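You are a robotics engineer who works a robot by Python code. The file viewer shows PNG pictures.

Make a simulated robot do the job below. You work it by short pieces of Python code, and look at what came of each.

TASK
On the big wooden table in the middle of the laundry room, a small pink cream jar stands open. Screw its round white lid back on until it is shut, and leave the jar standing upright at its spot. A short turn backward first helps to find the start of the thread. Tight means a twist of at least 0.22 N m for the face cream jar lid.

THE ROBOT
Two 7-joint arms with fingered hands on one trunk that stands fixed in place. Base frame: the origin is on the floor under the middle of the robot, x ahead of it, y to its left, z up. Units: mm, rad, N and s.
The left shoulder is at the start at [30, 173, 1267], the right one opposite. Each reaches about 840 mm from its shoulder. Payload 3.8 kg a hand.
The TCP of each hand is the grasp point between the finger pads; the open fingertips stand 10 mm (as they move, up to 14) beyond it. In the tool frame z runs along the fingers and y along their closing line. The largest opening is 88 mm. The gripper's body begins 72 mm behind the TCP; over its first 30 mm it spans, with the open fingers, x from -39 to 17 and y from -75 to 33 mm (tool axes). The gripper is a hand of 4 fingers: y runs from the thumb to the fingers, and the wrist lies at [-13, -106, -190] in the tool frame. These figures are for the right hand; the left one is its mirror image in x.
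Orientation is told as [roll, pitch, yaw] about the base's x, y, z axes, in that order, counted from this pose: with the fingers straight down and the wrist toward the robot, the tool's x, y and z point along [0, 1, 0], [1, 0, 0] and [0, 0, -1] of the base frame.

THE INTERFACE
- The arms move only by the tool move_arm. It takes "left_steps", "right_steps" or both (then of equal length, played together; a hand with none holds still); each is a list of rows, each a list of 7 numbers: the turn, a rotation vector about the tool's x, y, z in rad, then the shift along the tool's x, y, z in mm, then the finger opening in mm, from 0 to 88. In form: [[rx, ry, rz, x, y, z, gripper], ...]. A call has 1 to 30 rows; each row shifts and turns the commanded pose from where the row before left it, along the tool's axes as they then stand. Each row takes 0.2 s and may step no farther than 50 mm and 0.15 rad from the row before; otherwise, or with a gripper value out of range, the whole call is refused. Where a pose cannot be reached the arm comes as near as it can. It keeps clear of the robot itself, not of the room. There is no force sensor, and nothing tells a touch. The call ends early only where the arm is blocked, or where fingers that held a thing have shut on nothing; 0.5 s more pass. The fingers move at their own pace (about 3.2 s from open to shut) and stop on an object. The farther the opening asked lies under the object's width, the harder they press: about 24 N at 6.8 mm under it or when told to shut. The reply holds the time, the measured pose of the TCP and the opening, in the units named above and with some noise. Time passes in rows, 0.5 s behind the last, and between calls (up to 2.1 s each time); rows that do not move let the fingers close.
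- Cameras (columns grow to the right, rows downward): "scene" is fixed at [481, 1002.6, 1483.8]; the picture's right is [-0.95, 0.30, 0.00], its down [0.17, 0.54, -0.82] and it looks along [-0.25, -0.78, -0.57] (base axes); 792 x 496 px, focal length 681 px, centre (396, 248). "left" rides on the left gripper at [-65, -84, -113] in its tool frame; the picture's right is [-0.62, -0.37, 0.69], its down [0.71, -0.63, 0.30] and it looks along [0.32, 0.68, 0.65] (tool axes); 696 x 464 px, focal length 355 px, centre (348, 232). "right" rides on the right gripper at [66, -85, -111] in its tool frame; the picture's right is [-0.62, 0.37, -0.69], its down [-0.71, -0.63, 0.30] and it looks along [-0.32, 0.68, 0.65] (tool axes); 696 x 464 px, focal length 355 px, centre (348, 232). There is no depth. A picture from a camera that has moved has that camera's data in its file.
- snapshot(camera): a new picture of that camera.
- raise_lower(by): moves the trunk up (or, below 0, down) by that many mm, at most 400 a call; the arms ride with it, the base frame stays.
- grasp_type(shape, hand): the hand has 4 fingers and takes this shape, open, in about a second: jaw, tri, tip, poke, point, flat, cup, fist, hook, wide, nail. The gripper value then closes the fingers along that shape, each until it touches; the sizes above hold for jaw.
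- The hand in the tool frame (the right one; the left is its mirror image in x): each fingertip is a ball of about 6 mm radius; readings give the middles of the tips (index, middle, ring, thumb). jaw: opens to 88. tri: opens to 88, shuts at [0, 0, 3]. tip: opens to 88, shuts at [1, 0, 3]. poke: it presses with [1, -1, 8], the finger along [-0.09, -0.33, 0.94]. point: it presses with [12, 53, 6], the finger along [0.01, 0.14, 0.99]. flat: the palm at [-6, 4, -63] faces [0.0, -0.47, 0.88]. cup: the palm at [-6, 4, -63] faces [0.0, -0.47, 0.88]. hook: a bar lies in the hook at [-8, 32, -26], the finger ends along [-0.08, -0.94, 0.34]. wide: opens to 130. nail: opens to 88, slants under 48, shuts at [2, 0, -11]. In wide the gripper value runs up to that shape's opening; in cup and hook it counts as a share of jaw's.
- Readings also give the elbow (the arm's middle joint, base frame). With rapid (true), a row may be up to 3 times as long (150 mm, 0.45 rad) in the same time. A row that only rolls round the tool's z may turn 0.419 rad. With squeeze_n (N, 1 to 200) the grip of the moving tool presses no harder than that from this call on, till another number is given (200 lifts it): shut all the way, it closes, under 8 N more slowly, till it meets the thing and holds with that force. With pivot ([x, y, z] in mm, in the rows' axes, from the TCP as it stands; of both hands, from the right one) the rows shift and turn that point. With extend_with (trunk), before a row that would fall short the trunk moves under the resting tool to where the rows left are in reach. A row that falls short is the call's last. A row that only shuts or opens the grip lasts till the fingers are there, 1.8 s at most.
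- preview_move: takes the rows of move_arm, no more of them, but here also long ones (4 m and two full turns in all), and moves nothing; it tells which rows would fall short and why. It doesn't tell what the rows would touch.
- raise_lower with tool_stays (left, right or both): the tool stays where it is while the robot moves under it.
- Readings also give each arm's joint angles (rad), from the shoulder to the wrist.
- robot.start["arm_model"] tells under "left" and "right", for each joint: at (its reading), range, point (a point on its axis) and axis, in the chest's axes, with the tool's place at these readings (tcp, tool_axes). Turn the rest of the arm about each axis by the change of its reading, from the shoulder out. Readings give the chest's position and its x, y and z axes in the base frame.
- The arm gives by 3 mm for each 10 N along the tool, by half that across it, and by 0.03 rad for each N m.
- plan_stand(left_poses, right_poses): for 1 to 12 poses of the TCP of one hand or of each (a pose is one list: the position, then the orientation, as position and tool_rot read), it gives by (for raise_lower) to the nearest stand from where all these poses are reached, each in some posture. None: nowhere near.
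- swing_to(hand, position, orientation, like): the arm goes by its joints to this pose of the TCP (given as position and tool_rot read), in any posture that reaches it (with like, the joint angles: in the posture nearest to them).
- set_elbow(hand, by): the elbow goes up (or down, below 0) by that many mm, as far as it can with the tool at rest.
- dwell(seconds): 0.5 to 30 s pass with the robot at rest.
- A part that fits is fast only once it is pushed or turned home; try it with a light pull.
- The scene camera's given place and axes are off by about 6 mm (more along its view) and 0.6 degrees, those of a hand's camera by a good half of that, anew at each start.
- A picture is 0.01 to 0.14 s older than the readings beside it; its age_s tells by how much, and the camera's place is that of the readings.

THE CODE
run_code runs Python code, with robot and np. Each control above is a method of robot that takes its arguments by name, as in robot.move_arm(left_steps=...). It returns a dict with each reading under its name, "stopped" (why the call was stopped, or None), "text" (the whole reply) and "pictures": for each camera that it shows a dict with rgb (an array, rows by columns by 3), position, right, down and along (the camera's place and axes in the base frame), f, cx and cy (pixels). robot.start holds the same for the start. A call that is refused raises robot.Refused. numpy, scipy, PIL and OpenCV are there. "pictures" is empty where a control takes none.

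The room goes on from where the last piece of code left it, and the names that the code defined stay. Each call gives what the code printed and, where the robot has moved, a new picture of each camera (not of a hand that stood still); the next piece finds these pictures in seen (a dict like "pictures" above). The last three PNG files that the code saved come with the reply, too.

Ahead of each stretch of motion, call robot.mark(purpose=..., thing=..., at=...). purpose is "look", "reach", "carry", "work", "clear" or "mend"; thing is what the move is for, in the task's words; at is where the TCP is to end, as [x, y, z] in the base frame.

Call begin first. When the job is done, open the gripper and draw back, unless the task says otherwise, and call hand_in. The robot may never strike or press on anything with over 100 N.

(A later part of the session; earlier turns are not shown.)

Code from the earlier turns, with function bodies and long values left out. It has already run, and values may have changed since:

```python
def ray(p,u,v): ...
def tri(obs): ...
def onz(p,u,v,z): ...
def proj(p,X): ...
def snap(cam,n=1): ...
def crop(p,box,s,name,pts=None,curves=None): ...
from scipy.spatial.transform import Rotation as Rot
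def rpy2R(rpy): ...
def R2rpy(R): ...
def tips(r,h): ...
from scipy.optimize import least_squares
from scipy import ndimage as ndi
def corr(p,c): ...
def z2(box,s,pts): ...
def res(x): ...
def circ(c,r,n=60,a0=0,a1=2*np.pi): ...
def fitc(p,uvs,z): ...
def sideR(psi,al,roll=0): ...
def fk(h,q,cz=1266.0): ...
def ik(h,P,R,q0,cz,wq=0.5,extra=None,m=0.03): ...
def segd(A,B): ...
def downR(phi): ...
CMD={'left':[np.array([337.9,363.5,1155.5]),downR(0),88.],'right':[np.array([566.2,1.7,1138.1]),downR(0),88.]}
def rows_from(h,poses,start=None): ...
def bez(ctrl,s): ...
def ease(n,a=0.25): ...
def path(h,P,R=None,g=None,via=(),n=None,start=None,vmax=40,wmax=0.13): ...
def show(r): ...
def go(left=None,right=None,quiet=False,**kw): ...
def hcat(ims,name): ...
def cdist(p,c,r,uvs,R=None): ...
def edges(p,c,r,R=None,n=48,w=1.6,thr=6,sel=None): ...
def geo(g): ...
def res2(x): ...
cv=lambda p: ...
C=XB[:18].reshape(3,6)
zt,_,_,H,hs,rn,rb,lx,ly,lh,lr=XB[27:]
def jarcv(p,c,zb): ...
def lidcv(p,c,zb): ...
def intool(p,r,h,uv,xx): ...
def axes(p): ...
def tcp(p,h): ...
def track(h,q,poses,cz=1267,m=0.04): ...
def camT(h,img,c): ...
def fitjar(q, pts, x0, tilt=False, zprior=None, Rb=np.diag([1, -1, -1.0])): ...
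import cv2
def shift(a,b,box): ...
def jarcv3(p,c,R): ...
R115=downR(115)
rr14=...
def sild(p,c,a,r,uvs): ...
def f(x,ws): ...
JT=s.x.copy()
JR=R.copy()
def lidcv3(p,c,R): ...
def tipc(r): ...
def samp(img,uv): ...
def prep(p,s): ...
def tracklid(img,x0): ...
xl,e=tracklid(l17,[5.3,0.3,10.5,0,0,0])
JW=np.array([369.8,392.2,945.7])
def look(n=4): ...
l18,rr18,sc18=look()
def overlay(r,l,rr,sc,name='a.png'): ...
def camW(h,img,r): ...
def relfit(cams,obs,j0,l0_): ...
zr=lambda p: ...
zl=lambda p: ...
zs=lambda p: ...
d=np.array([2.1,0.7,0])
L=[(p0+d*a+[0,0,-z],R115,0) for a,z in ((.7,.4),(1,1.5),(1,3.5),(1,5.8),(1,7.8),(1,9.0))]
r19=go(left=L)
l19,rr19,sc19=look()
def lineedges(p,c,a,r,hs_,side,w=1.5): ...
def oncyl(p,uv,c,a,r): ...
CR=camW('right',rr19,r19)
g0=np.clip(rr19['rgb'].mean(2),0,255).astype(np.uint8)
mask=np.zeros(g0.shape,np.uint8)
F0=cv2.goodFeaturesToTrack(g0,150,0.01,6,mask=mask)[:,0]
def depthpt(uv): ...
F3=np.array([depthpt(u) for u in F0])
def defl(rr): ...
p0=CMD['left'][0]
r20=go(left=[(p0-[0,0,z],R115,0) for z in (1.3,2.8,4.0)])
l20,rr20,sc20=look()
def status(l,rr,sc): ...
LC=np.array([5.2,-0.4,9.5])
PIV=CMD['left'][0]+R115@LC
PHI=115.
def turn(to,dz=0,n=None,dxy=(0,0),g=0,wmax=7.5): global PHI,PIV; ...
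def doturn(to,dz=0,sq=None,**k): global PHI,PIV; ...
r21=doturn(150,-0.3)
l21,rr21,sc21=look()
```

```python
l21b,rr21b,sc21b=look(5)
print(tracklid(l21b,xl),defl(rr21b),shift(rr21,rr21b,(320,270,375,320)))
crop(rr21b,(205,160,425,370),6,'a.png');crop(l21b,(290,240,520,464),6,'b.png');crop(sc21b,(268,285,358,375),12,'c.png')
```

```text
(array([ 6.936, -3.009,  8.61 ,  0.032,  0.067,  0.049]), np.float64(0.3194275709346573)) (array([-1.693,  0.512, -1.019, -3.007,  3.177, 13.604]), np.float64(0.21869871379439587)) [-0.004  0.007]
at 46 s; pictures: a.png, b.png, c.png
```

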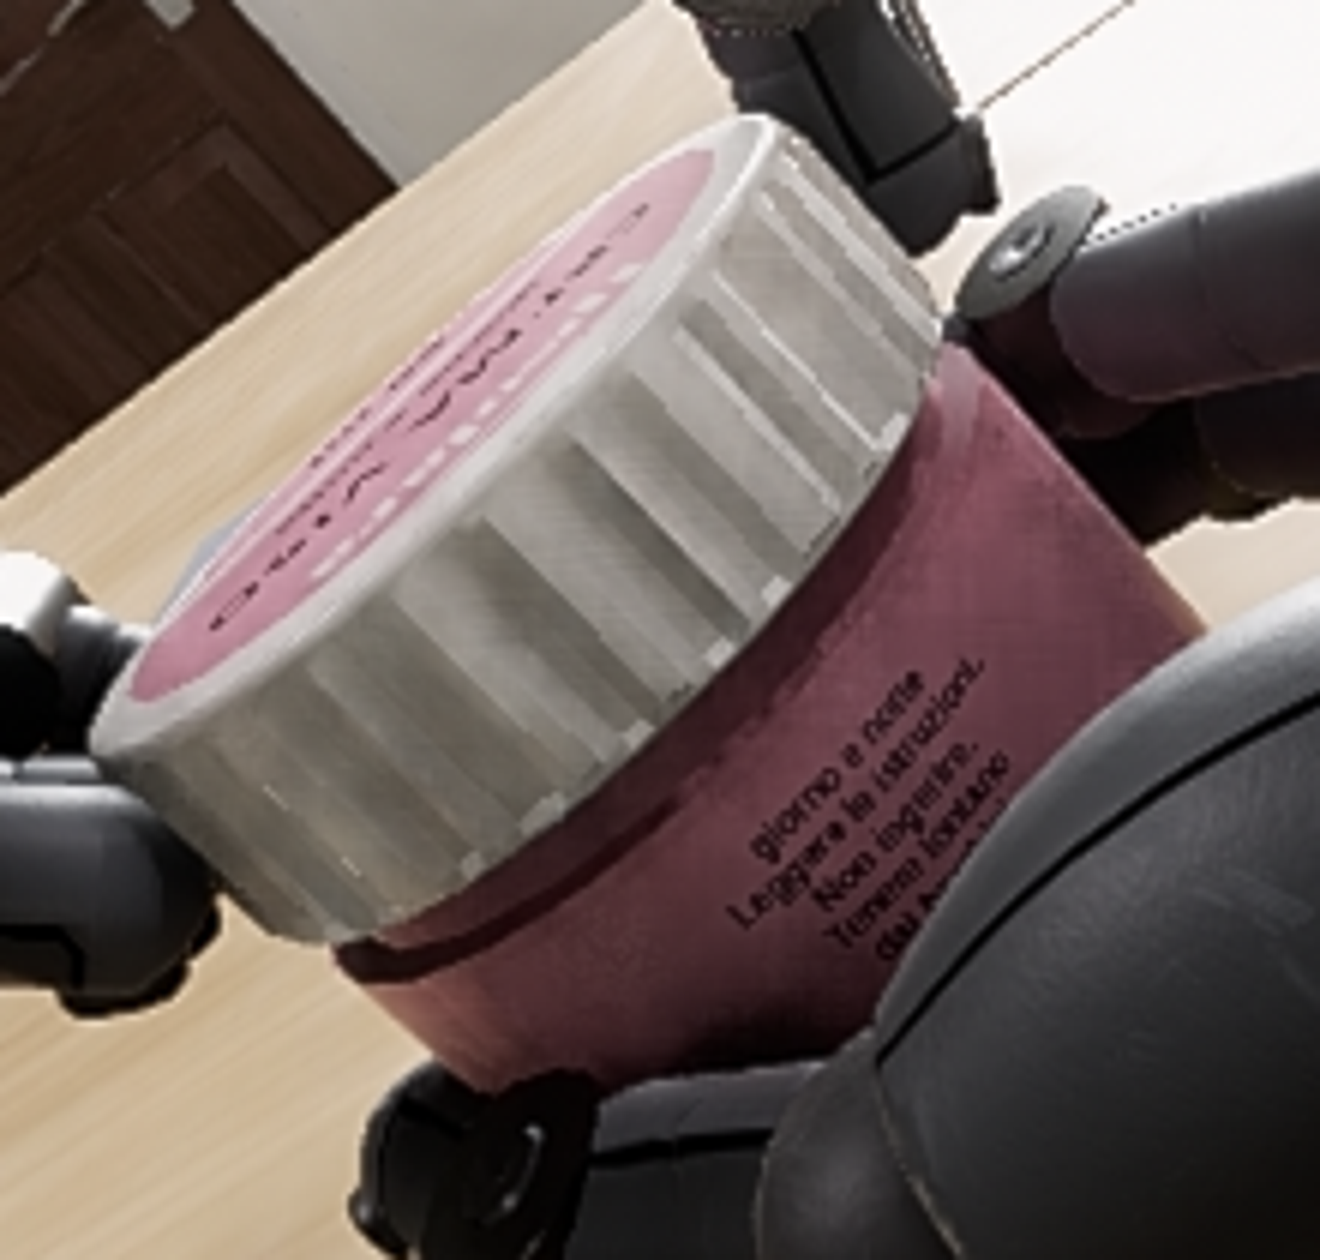

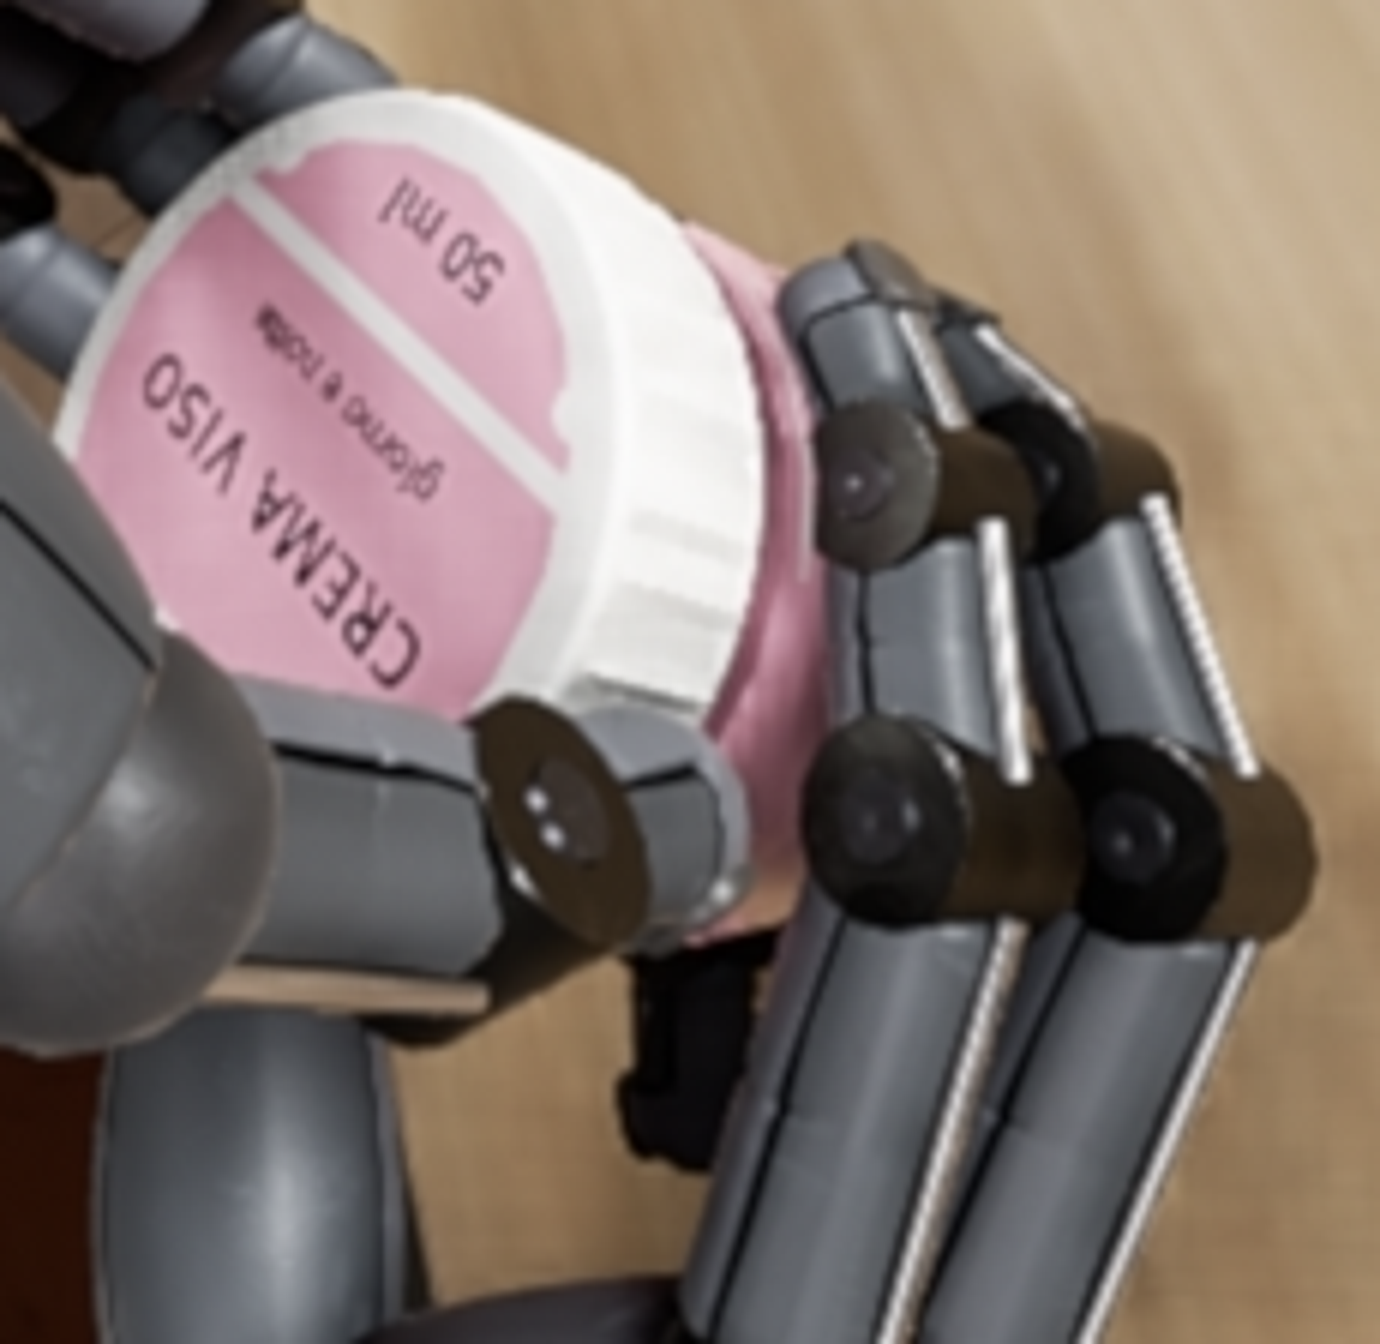

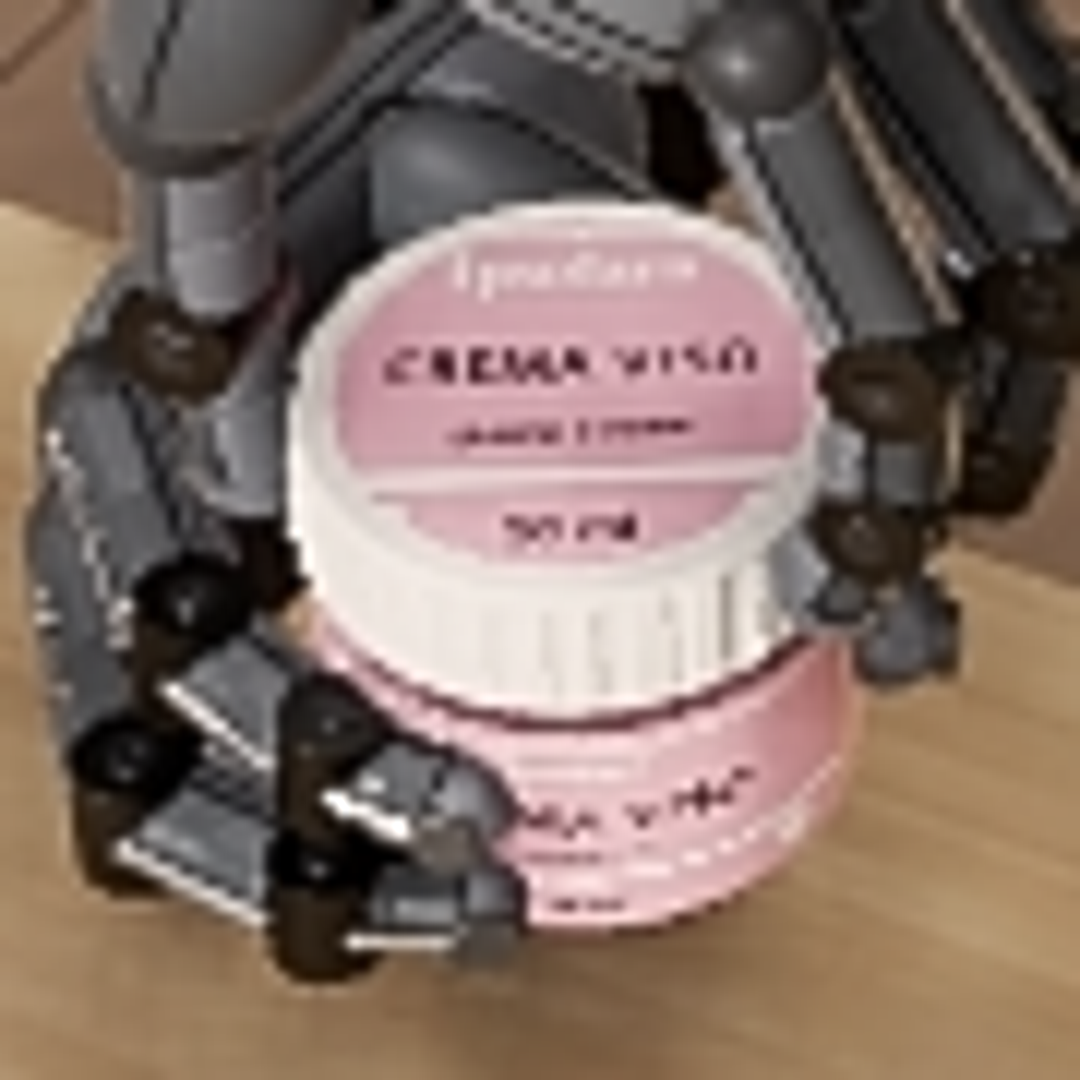

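```python
zr=lambda p:z2((205,160),6,p);zl=lambda p:z2((290,240),6,p);zs=lambda p:z2((268,285),12,p)
obs={'right':{'lt':zr([(750,113),(660,150),(530,245),(400,365),(260,515),(150,640),(90,745),(230,690),(420,530),(620,320),(760,170)]),
  'lb':zr([(320,944),(420,915),(560,815),(700,695),(790,590),(900,440),(940,330)]),'sl':zr([(160,828),(250,910),(830,180),(900,255)]),
  'js':zr([(340,960),(410,984),(530,925),(660,815),(965,430),(975,370)]),'sb':zr([(1040,440),(1120,532),(1190,615),(380,1005),(460,1082)])},
 'left':{'lt':zl([(420,90),(300,115),(170,215),(85,350),(58,430),(625,450),(595,620)]),'lb':zl([(690,240),(750,370),(762,500),(735,650)]),'sl':zl([(540,125),(620,175)])},
 'scene':{'lt':zs([(580,200),(440,228),(330,320),(290,430),(720,225),(810,310),(560,602),(400,560),(720,565)]),'lb':zs([(330,615),(440,690),(570,712),(700,688)]),'js':zs([(580,742),(720,708),(450,725)]),'jb':zs([(590,929),(700,905),(800,840),(855,750)])}}
cams={'right':camW('right',rr21b,r21),'left':camW('left',l21b,r21),'scene':corr(sc21b,C[0])}
X21=relfit(cams,obs,JW+[3,-5,0],[0,0,-9])
Rq=rpy2R(r21['right_tool_rot']);Pq=np.array(r21['right_position']);Rj21=Rot.from_rotvec([*X21[3:5],0]).as_matrix()
top=Rq.T@(X21[:3]-X21[10:13]-Pq);ax=Rq.T@Rj21[:,2];print('jar top in right tool',top,'axis',ax,'at grip height',top-ax*top[0]/ax[0])
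q=camT('right',rr21b,C[2])
def az(uv,top,ax):
    X=oncyl(q,uv,top,ax,27.55)-top;h=X@ax;X=X-ax*h;return np.degrees(np.arctan2(X[1],-X[2])),h
print(az(zr([(765,845)])[0],top,ax),az(z2((200,200),6,[(487,835)])[0],JT[:3],JR[:,2]))
print(tipc(r21))
```

```text
jar top [373.277 387.907 945.387] tilt [-0.11   0.004] | lid rel [ 0.295 -0.766 -8.428] +- [0.235 0.356 0.306] tilt [-0.08  -0.006] | cams [-0.978 -0.73   0.365  0.121 -0.201 -0.037  0.753  1.128 -0.323] [15.679 28.027 28.334] 0.9282124666362055
jar top in right tool [ 28.554  -0.51  -11.987] axis [0.996 0.035 0.08 ] at grip height [  0.     -1.504 -14.285]
(np.float64(-44.01973501344236), np.float64(-18.18779396320024)) (np.float64(-73.55310914775056), np.float64(-18.08059363826263))
(array([ 7.948, -2.165, 31.894]), array([-0.562,  0.988, -0.478,  0.052]))
at 46 s; pictures: none, as the robot has not moved
```

```python
robot.mark(purpose='mend',thing='round white lid',at=(CMD['left'][0]+[4.8,-6.8,0]).tolist())
r22=doturn(150,0,n=5,dxy=(4.8,-6.8))
l22,rr22,sc22=look()
def status(l,rr,sc,prev):
    global xlast
    xlast,e=tracklid(l,np.r_[xlast[:2],9.2,0,0,xlast[5]])
    print('lid in hand',xlast,round(e,2),'\nright hand deflection mm/mrad',defl(rr))
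    hcat([crop(rr,(195,140,435,400),4,None),crop(l,(290,204,520,464),4,None)],'a.png');hcat([crop(prev,(195,140,435,400),3,None),crop(sc,(265,280,365,380),8,None)],'c.png')
xlast=np.array([6,-2,9,0,0,.04]);status(l22,rr22,sc22,rr21b)
```

```text
left [378.4, 389.9, 947.9] dp [ 0.385 -0.128  0.5  ] drot [-4.2 -3.3 -6. ] open 45.6 
  tips [[-3.8, 28.2, 3.0], [8.9, 31.7, 3.0], [23.2, 25.3, 0.0], [-1.4, -33.0, 1.8]] 
  q [-0.127, 0.649, -0.592, 1.714, 2.649, -1.229, -0.592] elbow [249.3, 249.0, 1333.6]
right [373.2, 396.4, 917.6] dp [-0.672 -0.029  1.351] drot [ 1.3  3.4 10.8] open 37.0 
  tips [[7.6, 23.0, 3.3], [-7.1, 22.1, 2.7], [-21.0, -3.2, -54.9], [1.8, -29.3, 2.3]] 
  q [-0.686, 1.522, 0.044, 1.47, -0.56, -1.07, 1.491] elbow [277.9, 27.0, 1155.6]
t 46.7 chest [-0.9, 0.4, 1106.7] stopped None
lid in hand [ 6.432 -2.096  8.541  0.026  0.04   0.047] 0.32 
right hand deflection mm/mrad (array([-0.069,  0.507,  0.123, -2.424,  2.544, 10.868]), np.float64(0.21269147041158476))
at 47 s; pictures: scene, left, a.png, c.png
```

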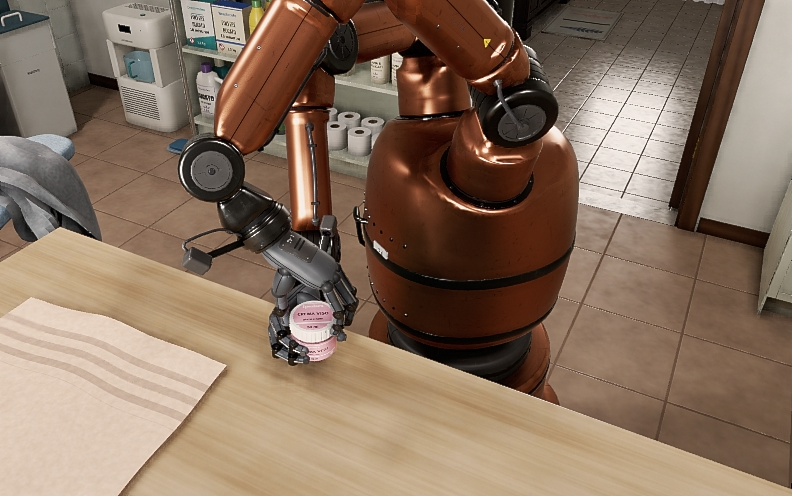

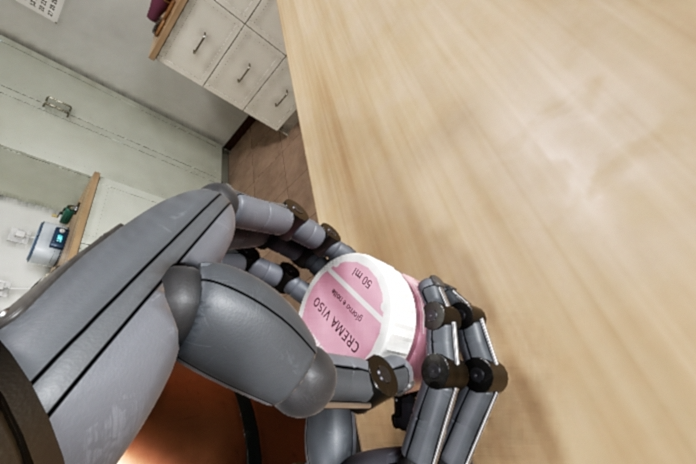

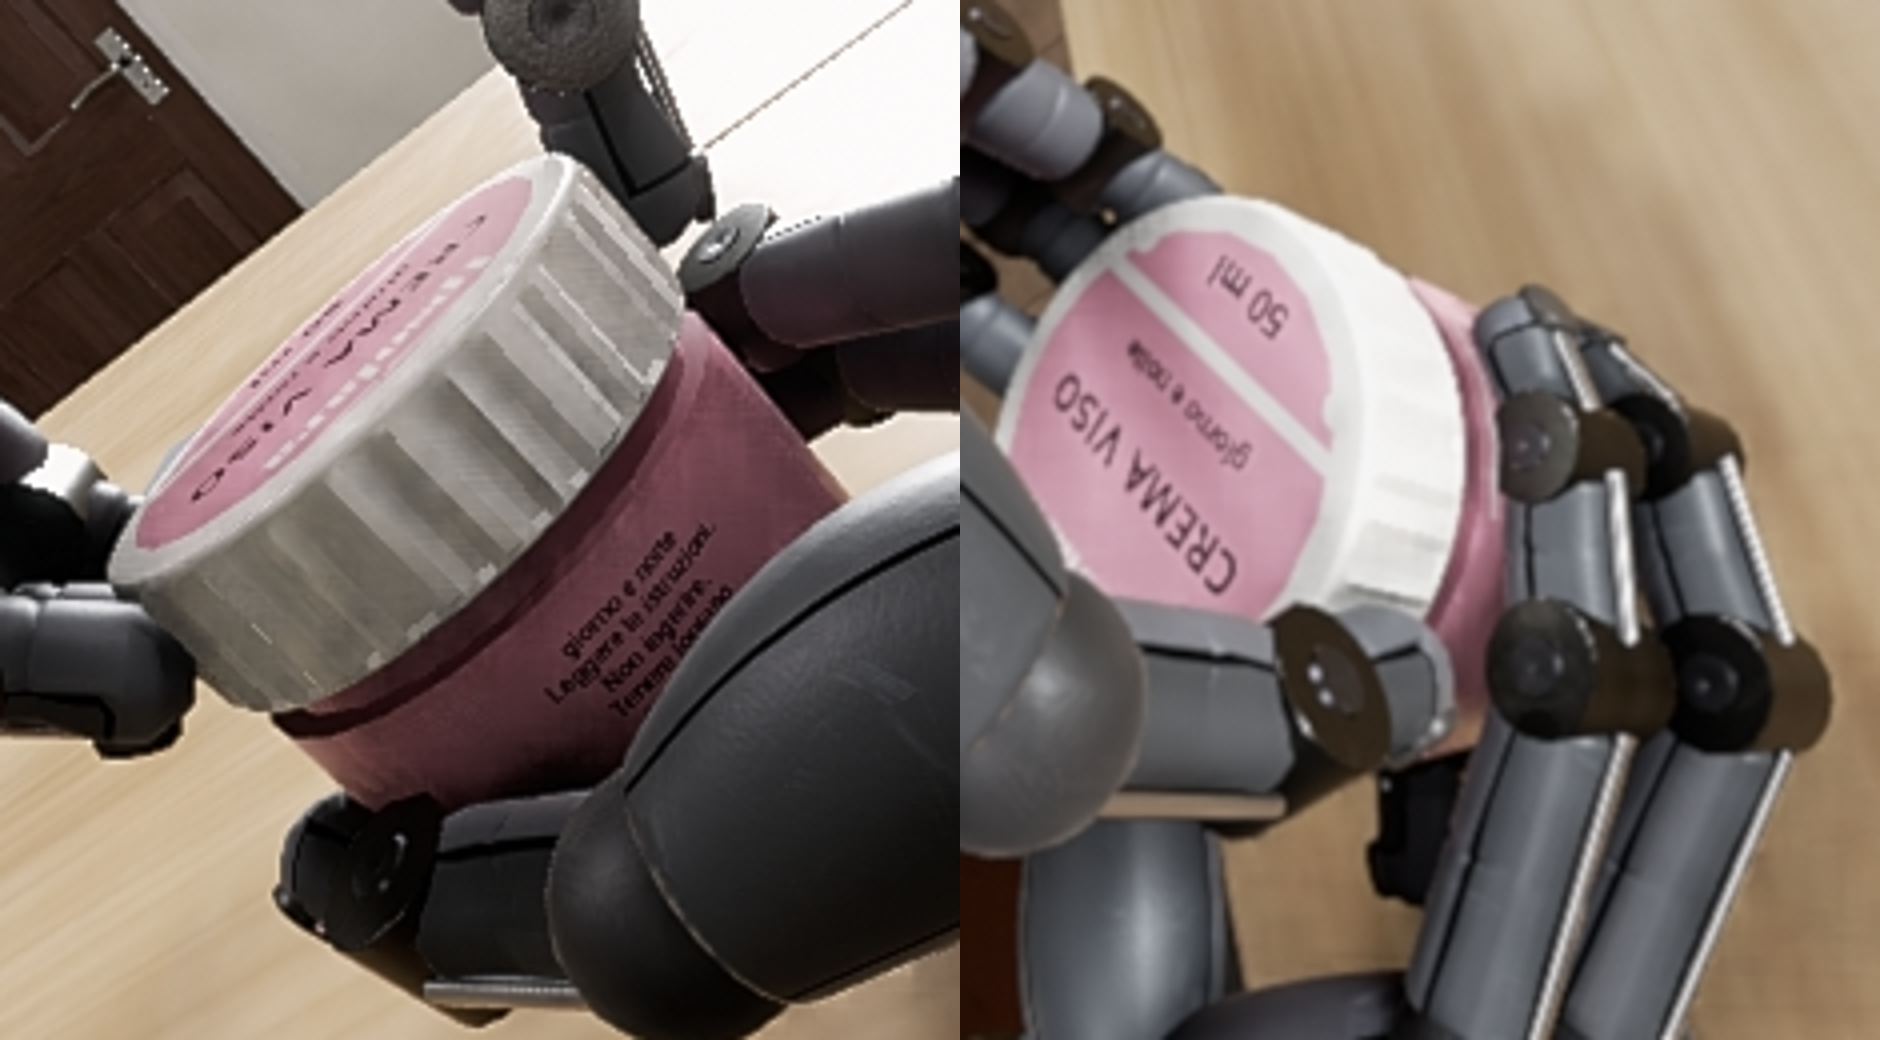

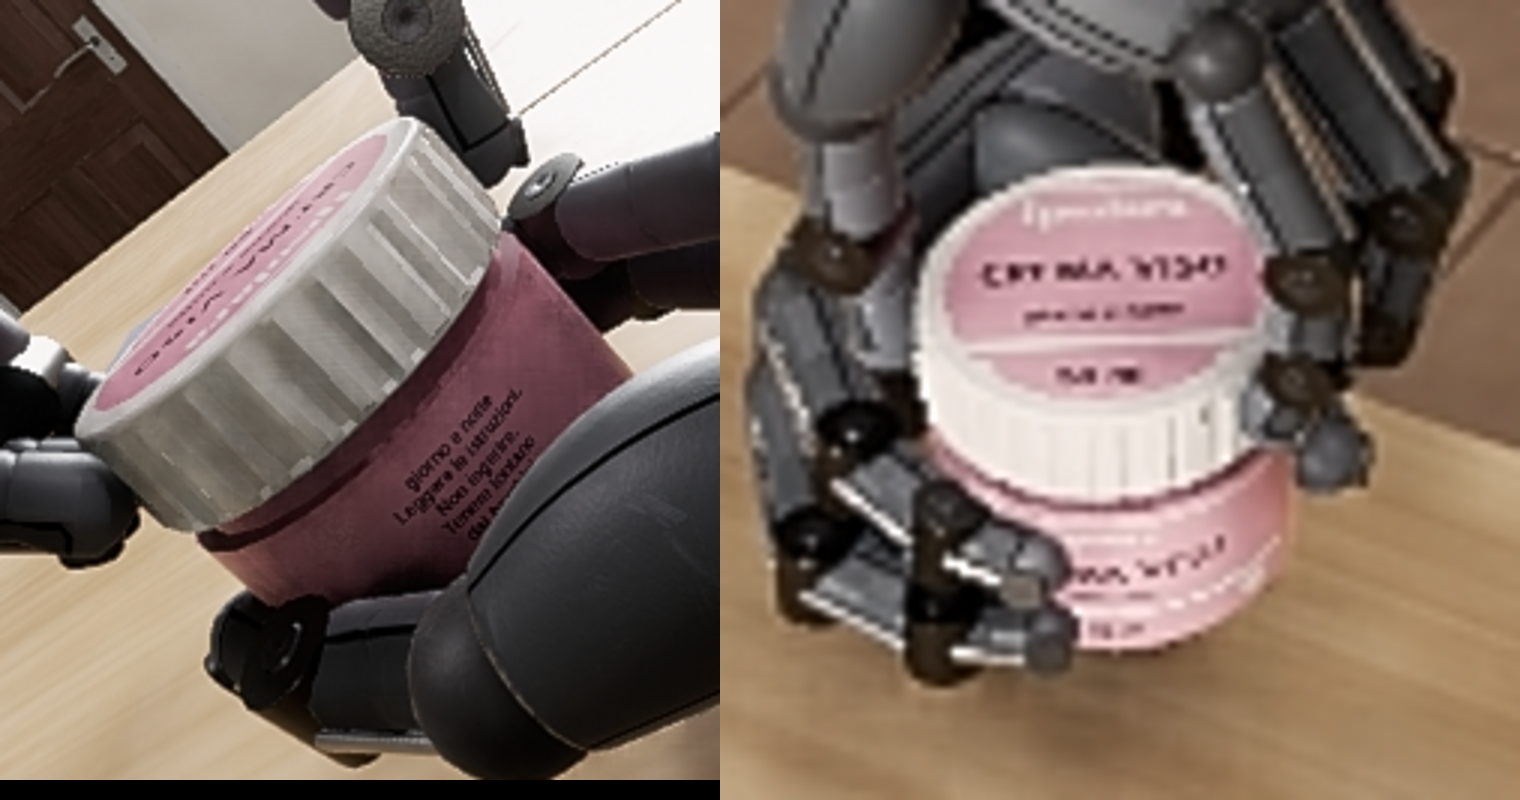

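```python
robot.mark(purpose='work',thing='round white lid',at=CMD['left'][0].tolist())
r23=doturn(125,0,n=5,dxy=(0.5,-1.2))
l23,rr23,sc23=look();status(l23,rr23,sc23,rr22);print(shift(rr22,rr23,(325,268,370,305)))
```

```text
left [380.6, 387.3, 948.4] dp [ 0.309 -0.135  1.   ] drot [-4.8 -7.1  9.4] open 47.1 
  tips [[-3.7, 28.6, 3.7], [10.2, 31.3, 2.9], [23.0, 24.4, -0.5], [-4.4, -32.2, 3.0]] 
  q [-0.194, 0.565, -0.572, 1.897, 2.381, -1.042, -0.709] elbow [228.1, 243.2, 1353.5]
right [373.9, 397.2, 917.7] dp [0.028 0.771 1.451] drot [ 0.4  6.3 -2.2] open 37.0 
  tips [[7.6, 23.0, 3.3], [-7.1, 22.1, 2.7], [-21.0, -3.2, -54.9], [0.6, -28.3, 1.9]] 
  q [-0.688, 1.522, 0.045, 1.473, -0.545, -1.073, 1.482] elbow [278.9, 28.2, 1160.2]
t 48.0 chest [-1.0, 0.5, 1106.7] stopped None
lid in hand [ 4.846 -1.745  8.996  0.024  0.03  -0.063] 0.3 
right hand deflection mm/mrad (array([-0.651,  0.552, -0.181, -0.159,  3.531, -2.074]), np.float64(0.1287600879814761))
[ 2.939 -1.314]
at 48 s; pictures: scene, left, a.png, c.png
```

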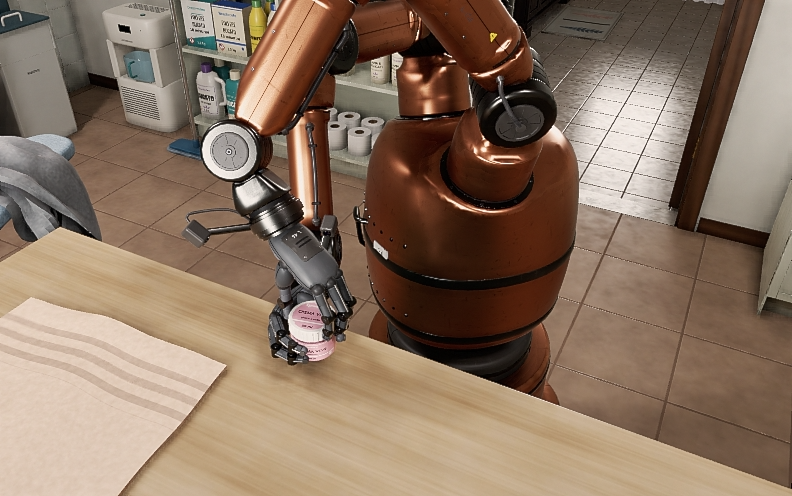

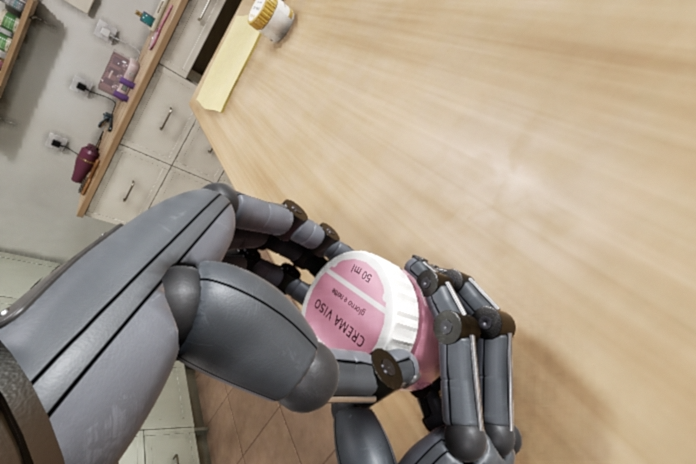

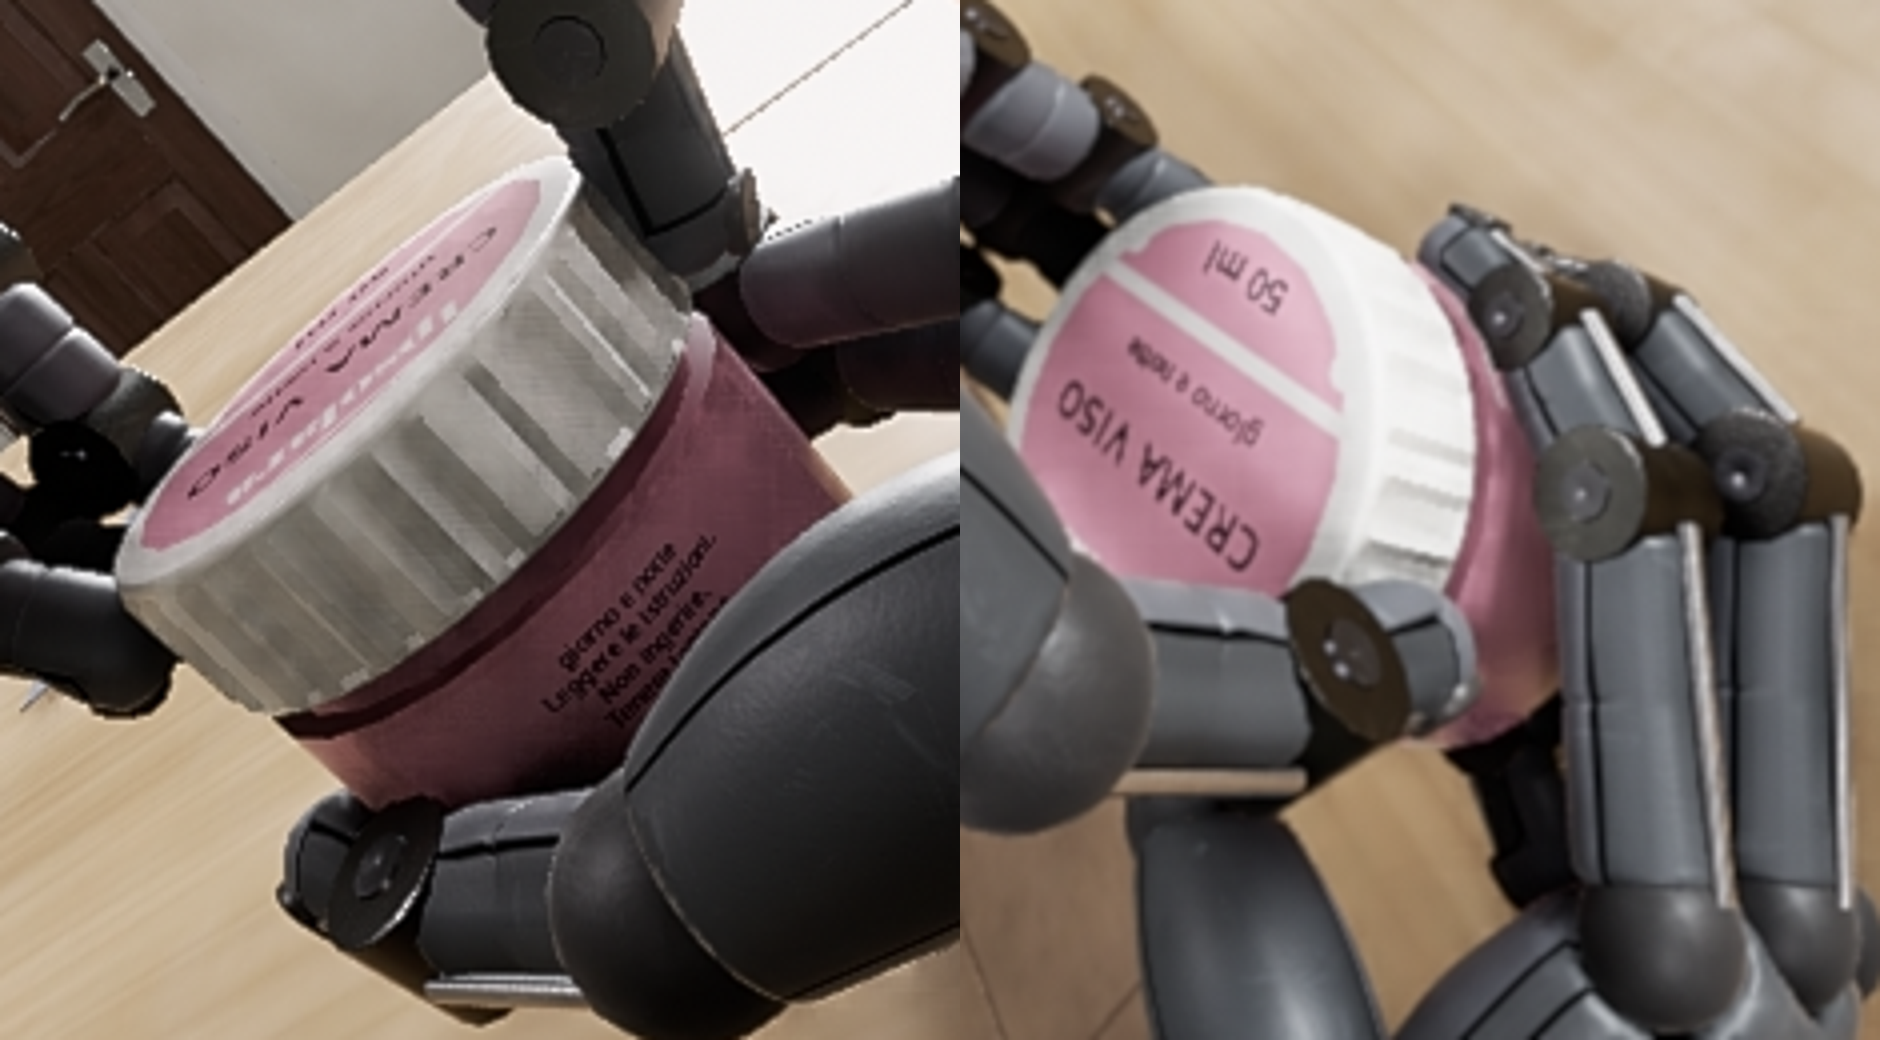

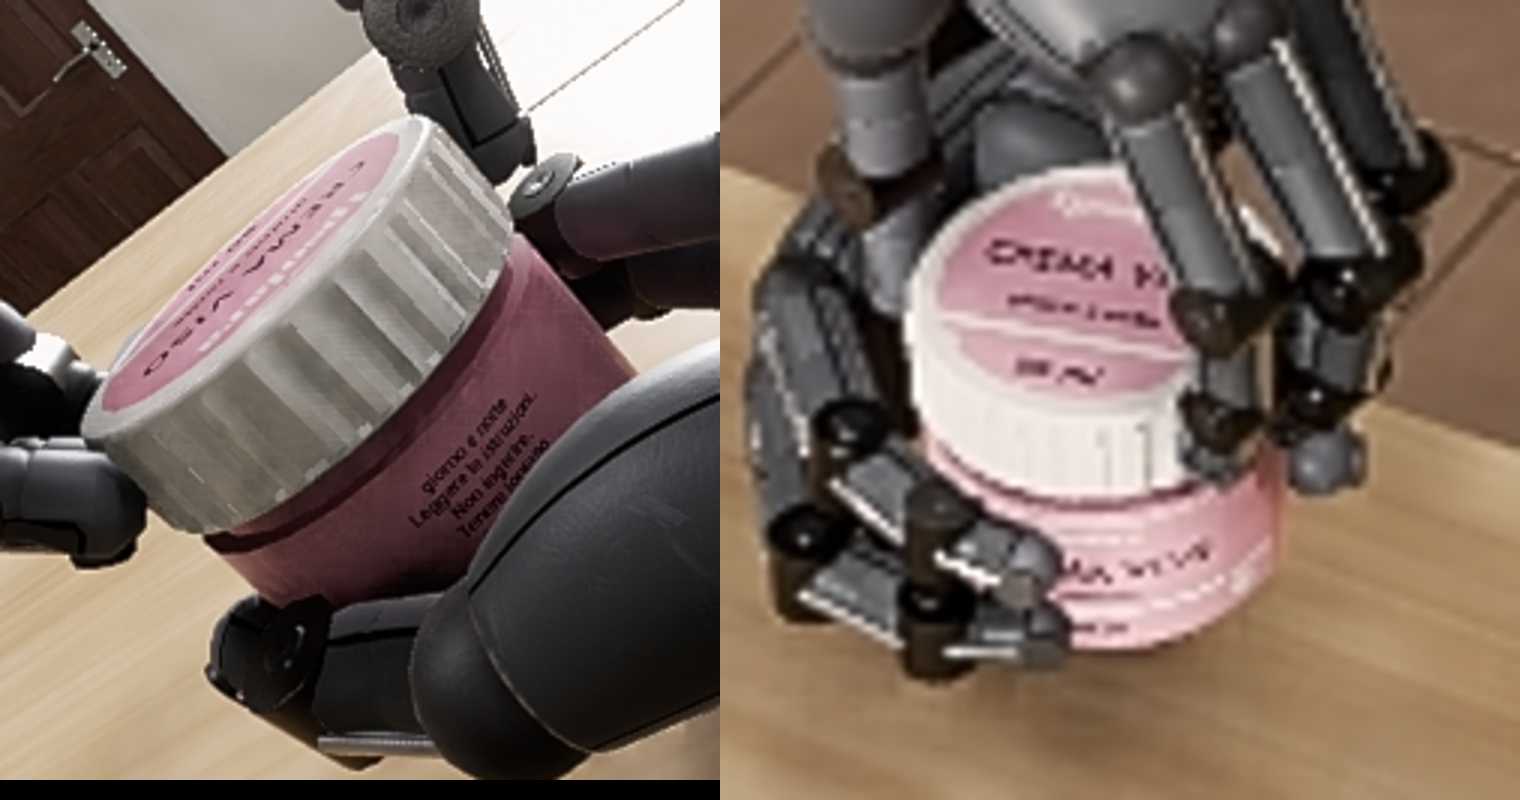

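```python
r24=doturn(60,-0.5,wmax=6.5)
l24,rr24,sc24=look();status(l24,rr24,sc24,rr23);print(shift(rr23,rr24,(325,268,370,305)))
```

```text
left [381.2, 381.3, 949.3] dp [ 0.236 -0.571  2.4  ] drot [-5.2 -5.1  0.8] open 48.3 
  tips [[-4.2, 27.6, 3.2], [8.5, 30.5, 3.3], [22.8, 25.4, -0.1], [0.0, -32.7, 2.8]] 
  q [-0.225, 0.305, -0.644, 2.321, 1.323, -0.506, -0.817] elbow [157.2, 270.5, 1391.3]
right [373.4, 397.5, 918.2] dp [-0.472  1.071  1.951] drot [ 2.2  0.6 -2.2] open 36.8 
  tips [[7.6, 23.0, 3.3], [-7.1, 22.1, 2.7], [-21.0, -3.2, -54.9], [-0.8, -28.5, 2.1]] 
  q [-0.689, 1.522, 0.045, 1.471, -0.545, -1.075, 1.478] elbow [278.9, 28.2, 1160.2]
t 50.8 chest [-1.0, 0.4, 1106.7] stopped None
lid in hand [ 5.367 -2.254  9.224  0.022 -0.065  0.01 ] 0.32 
right hand deflection mm/mrad (array([-0.62 ,  0.469,  0.238,  1.69 , -0.025, -1.239]), np.float64(0.15041960295275203))
[-1.828  3.068]
at 51 s; pictures: scene, left, a.png, c.png
```

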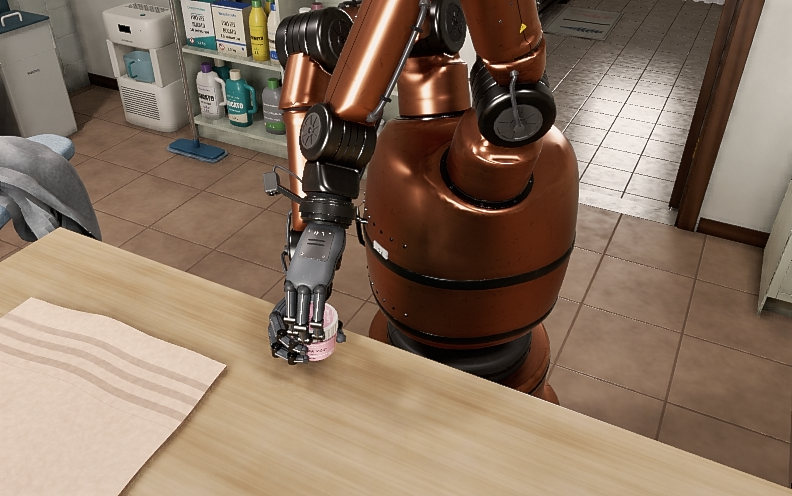

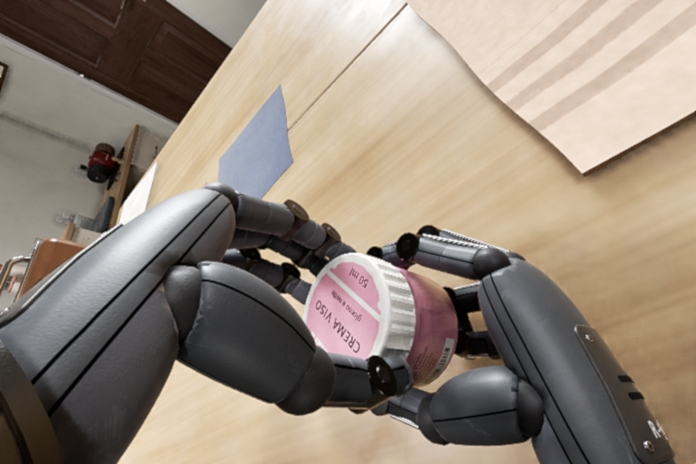

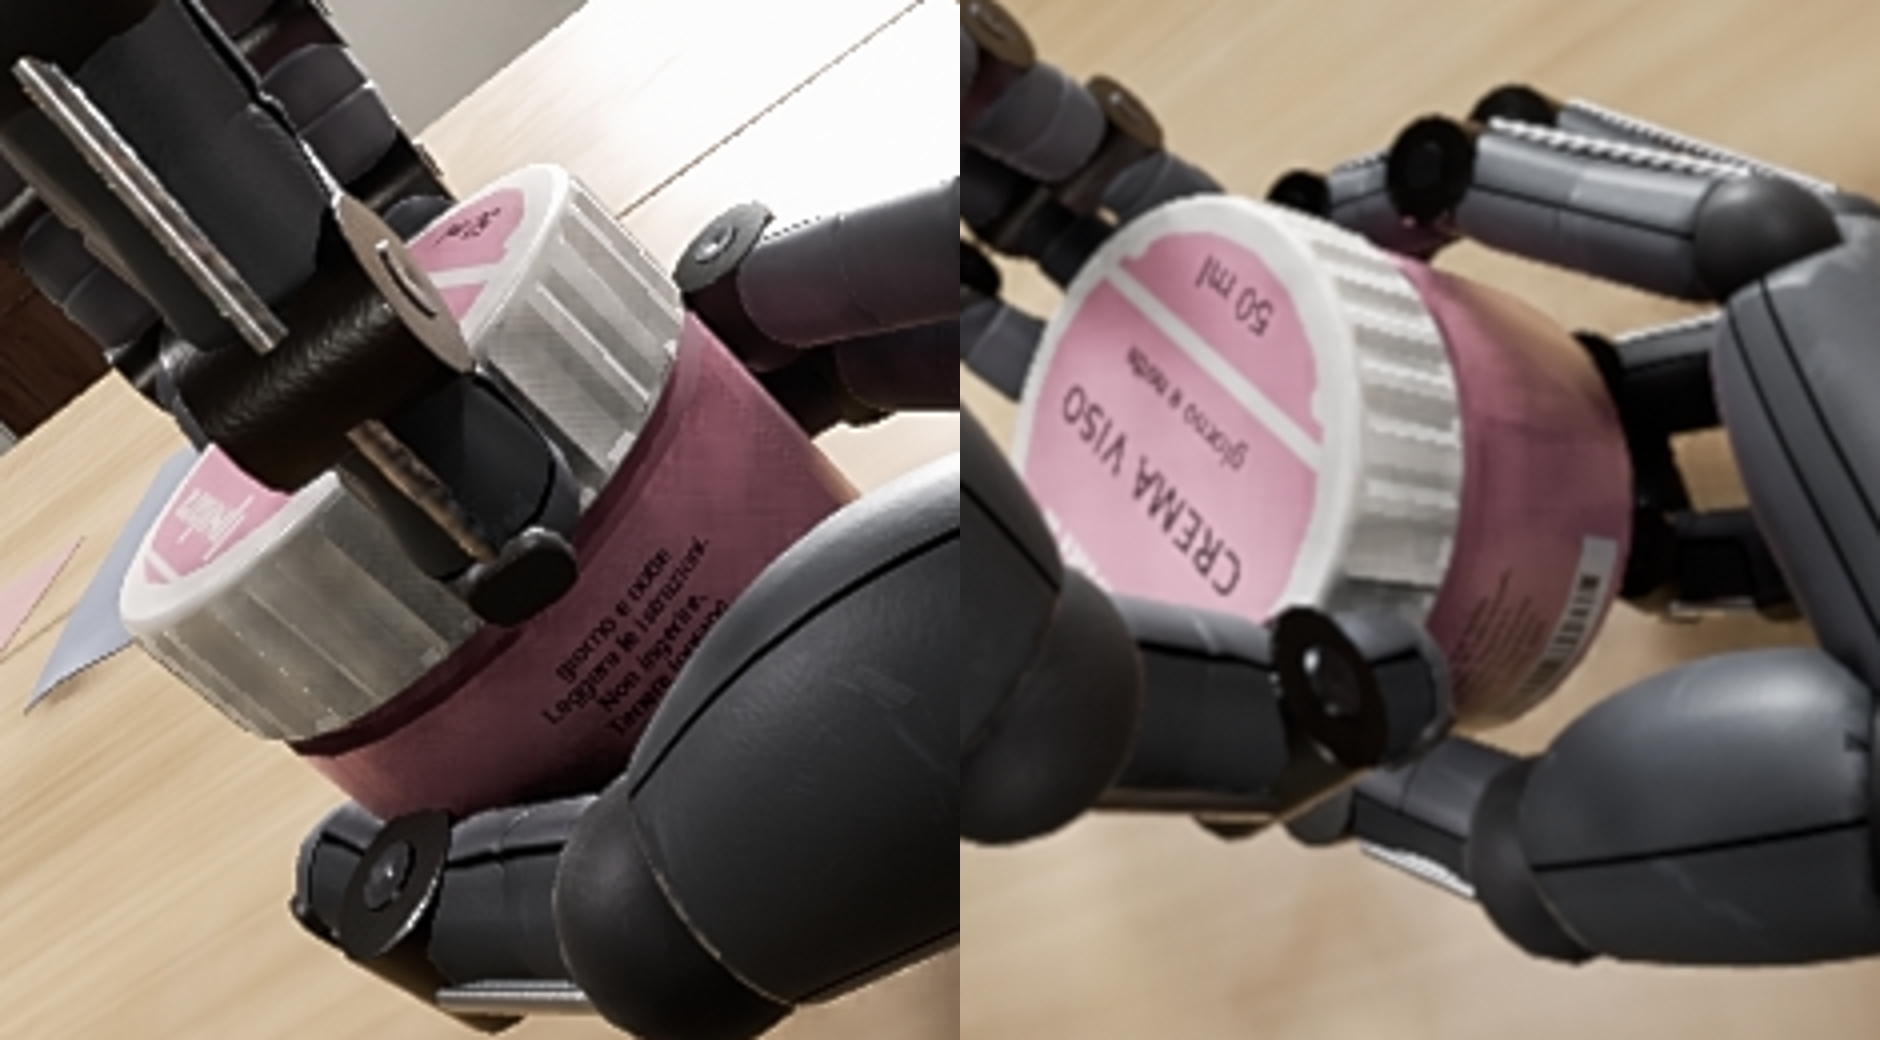

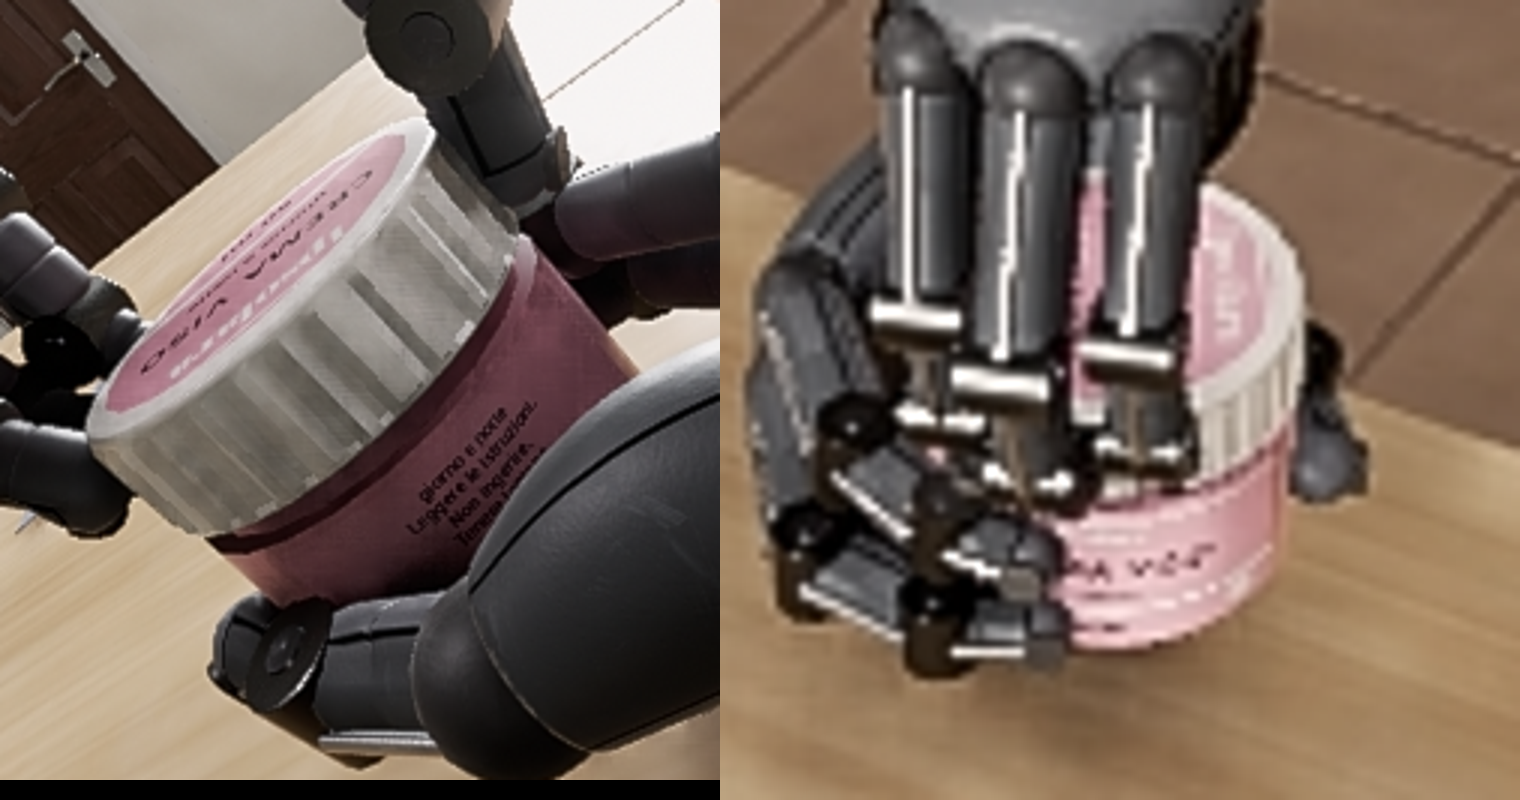

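```python
cL,cR=camW('left',l24,r24),camW('right',rr24,r24);cS=corr(sc24,C[0])
X,e=tri([(cR,373.8,200.8),(cL,408,244.8),(cS,265+(855-720)/8,280+420/8)]);Rq=rpy2R(r24['right_tool_rot']);Pq=np.array(r24['right_position']);print(X,e,Rq.T@(X-Pq))
X2,e=tri([(cR,373.8,200.8),(camW('left',l23,r23),290+(1590-960)/4,204+492/4)]);print(X2,e)
X3,e=tri([(cR,195+385/4,140+875/4),(cS,265+(1322-720)/8,280+345/8)]);print('thumb IP',X3,e,Rq.T@(X3-Pq))
for r in (r20,r21,r22,r23,r24):
    t=tips(r,'left');print(t.round(1).tolist(),'thumb-PIP',(t[3]-X).round(1))
Rl=rpy2R(r24['left_tool_rot']);c=Rl@xlast[:3]+r24['left_position'];print('lid bottom',c,'PIP rel',X-c,np.hypot(*(X-c)[:2]),np.degrees(np.arctan2(*(X-c)[1::-1])),'IP rel',X3-c)
crop(rr24,(215,165,425,365),6,'a.png');crop(l24,(295,215,545,450),5,'b.png')
```

```text
[414.282 379.451 934.107] [np.float64(0.19833863893990547), np.float64(0.6022320788119025), np.float64(0.609255527984948)] [ 15.286  33.368 -30.051]
[414.996 379.524 933.847] [np.float64(0.6242978287645308), np.float64(0.6242978287646186)]
thumb IP [342.482 372.976 924.304] [np.float64(2.281930830111351), np.float64(2.281930830111396)] [  5.815 -36.953 -13.973]
[[367.8, 424.0, 945.4], [354.1, 420.0, 944.1], [343.1, 409.3, 948.8], [388.3, 366.4, 945.6]] thumb-PIP [-26.  -13.1  11.5]
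[[353.9, 412.1, 943.2], [343.9, 402.9, 943.9], [341.3, 388.0, 946.9], [403.5, 378.7, 944.1]] thumb-PIP [-10.7  -0.8  10. ]
[[356.0, 407.4, 944.8], [346.6, 398.2, 944.8], [344.8, 382.7, 947.8], [407.6, 374.4, 946.3]] thumb-PIP [-6.7 -5.  12.2]
[[367.0, 412.7, 944.5], [354.1, 406.8, 945.2], [347.7, 393.8, 948.6], [402.9, 363.6, 945.7]] thumb-PIP [-11.4 -15.8  11.6]
[[398.6, 403.1, 946.1], [389.1, 412.0, 945.9], [374.1, 414.7, 949.2], [364.9, 353.0, 946.6]] thumb-PIP [-49.4 -26.5  12.5]
lid bottom [375.471 381.978 940.043] PIP rel [38.811 -2.527 -5.935] 38.893041029174206 -3.7258656976475133 IP rel [-32.989  -9.002 -15.739]
at 51 s; pictures: a.png, b.png
```

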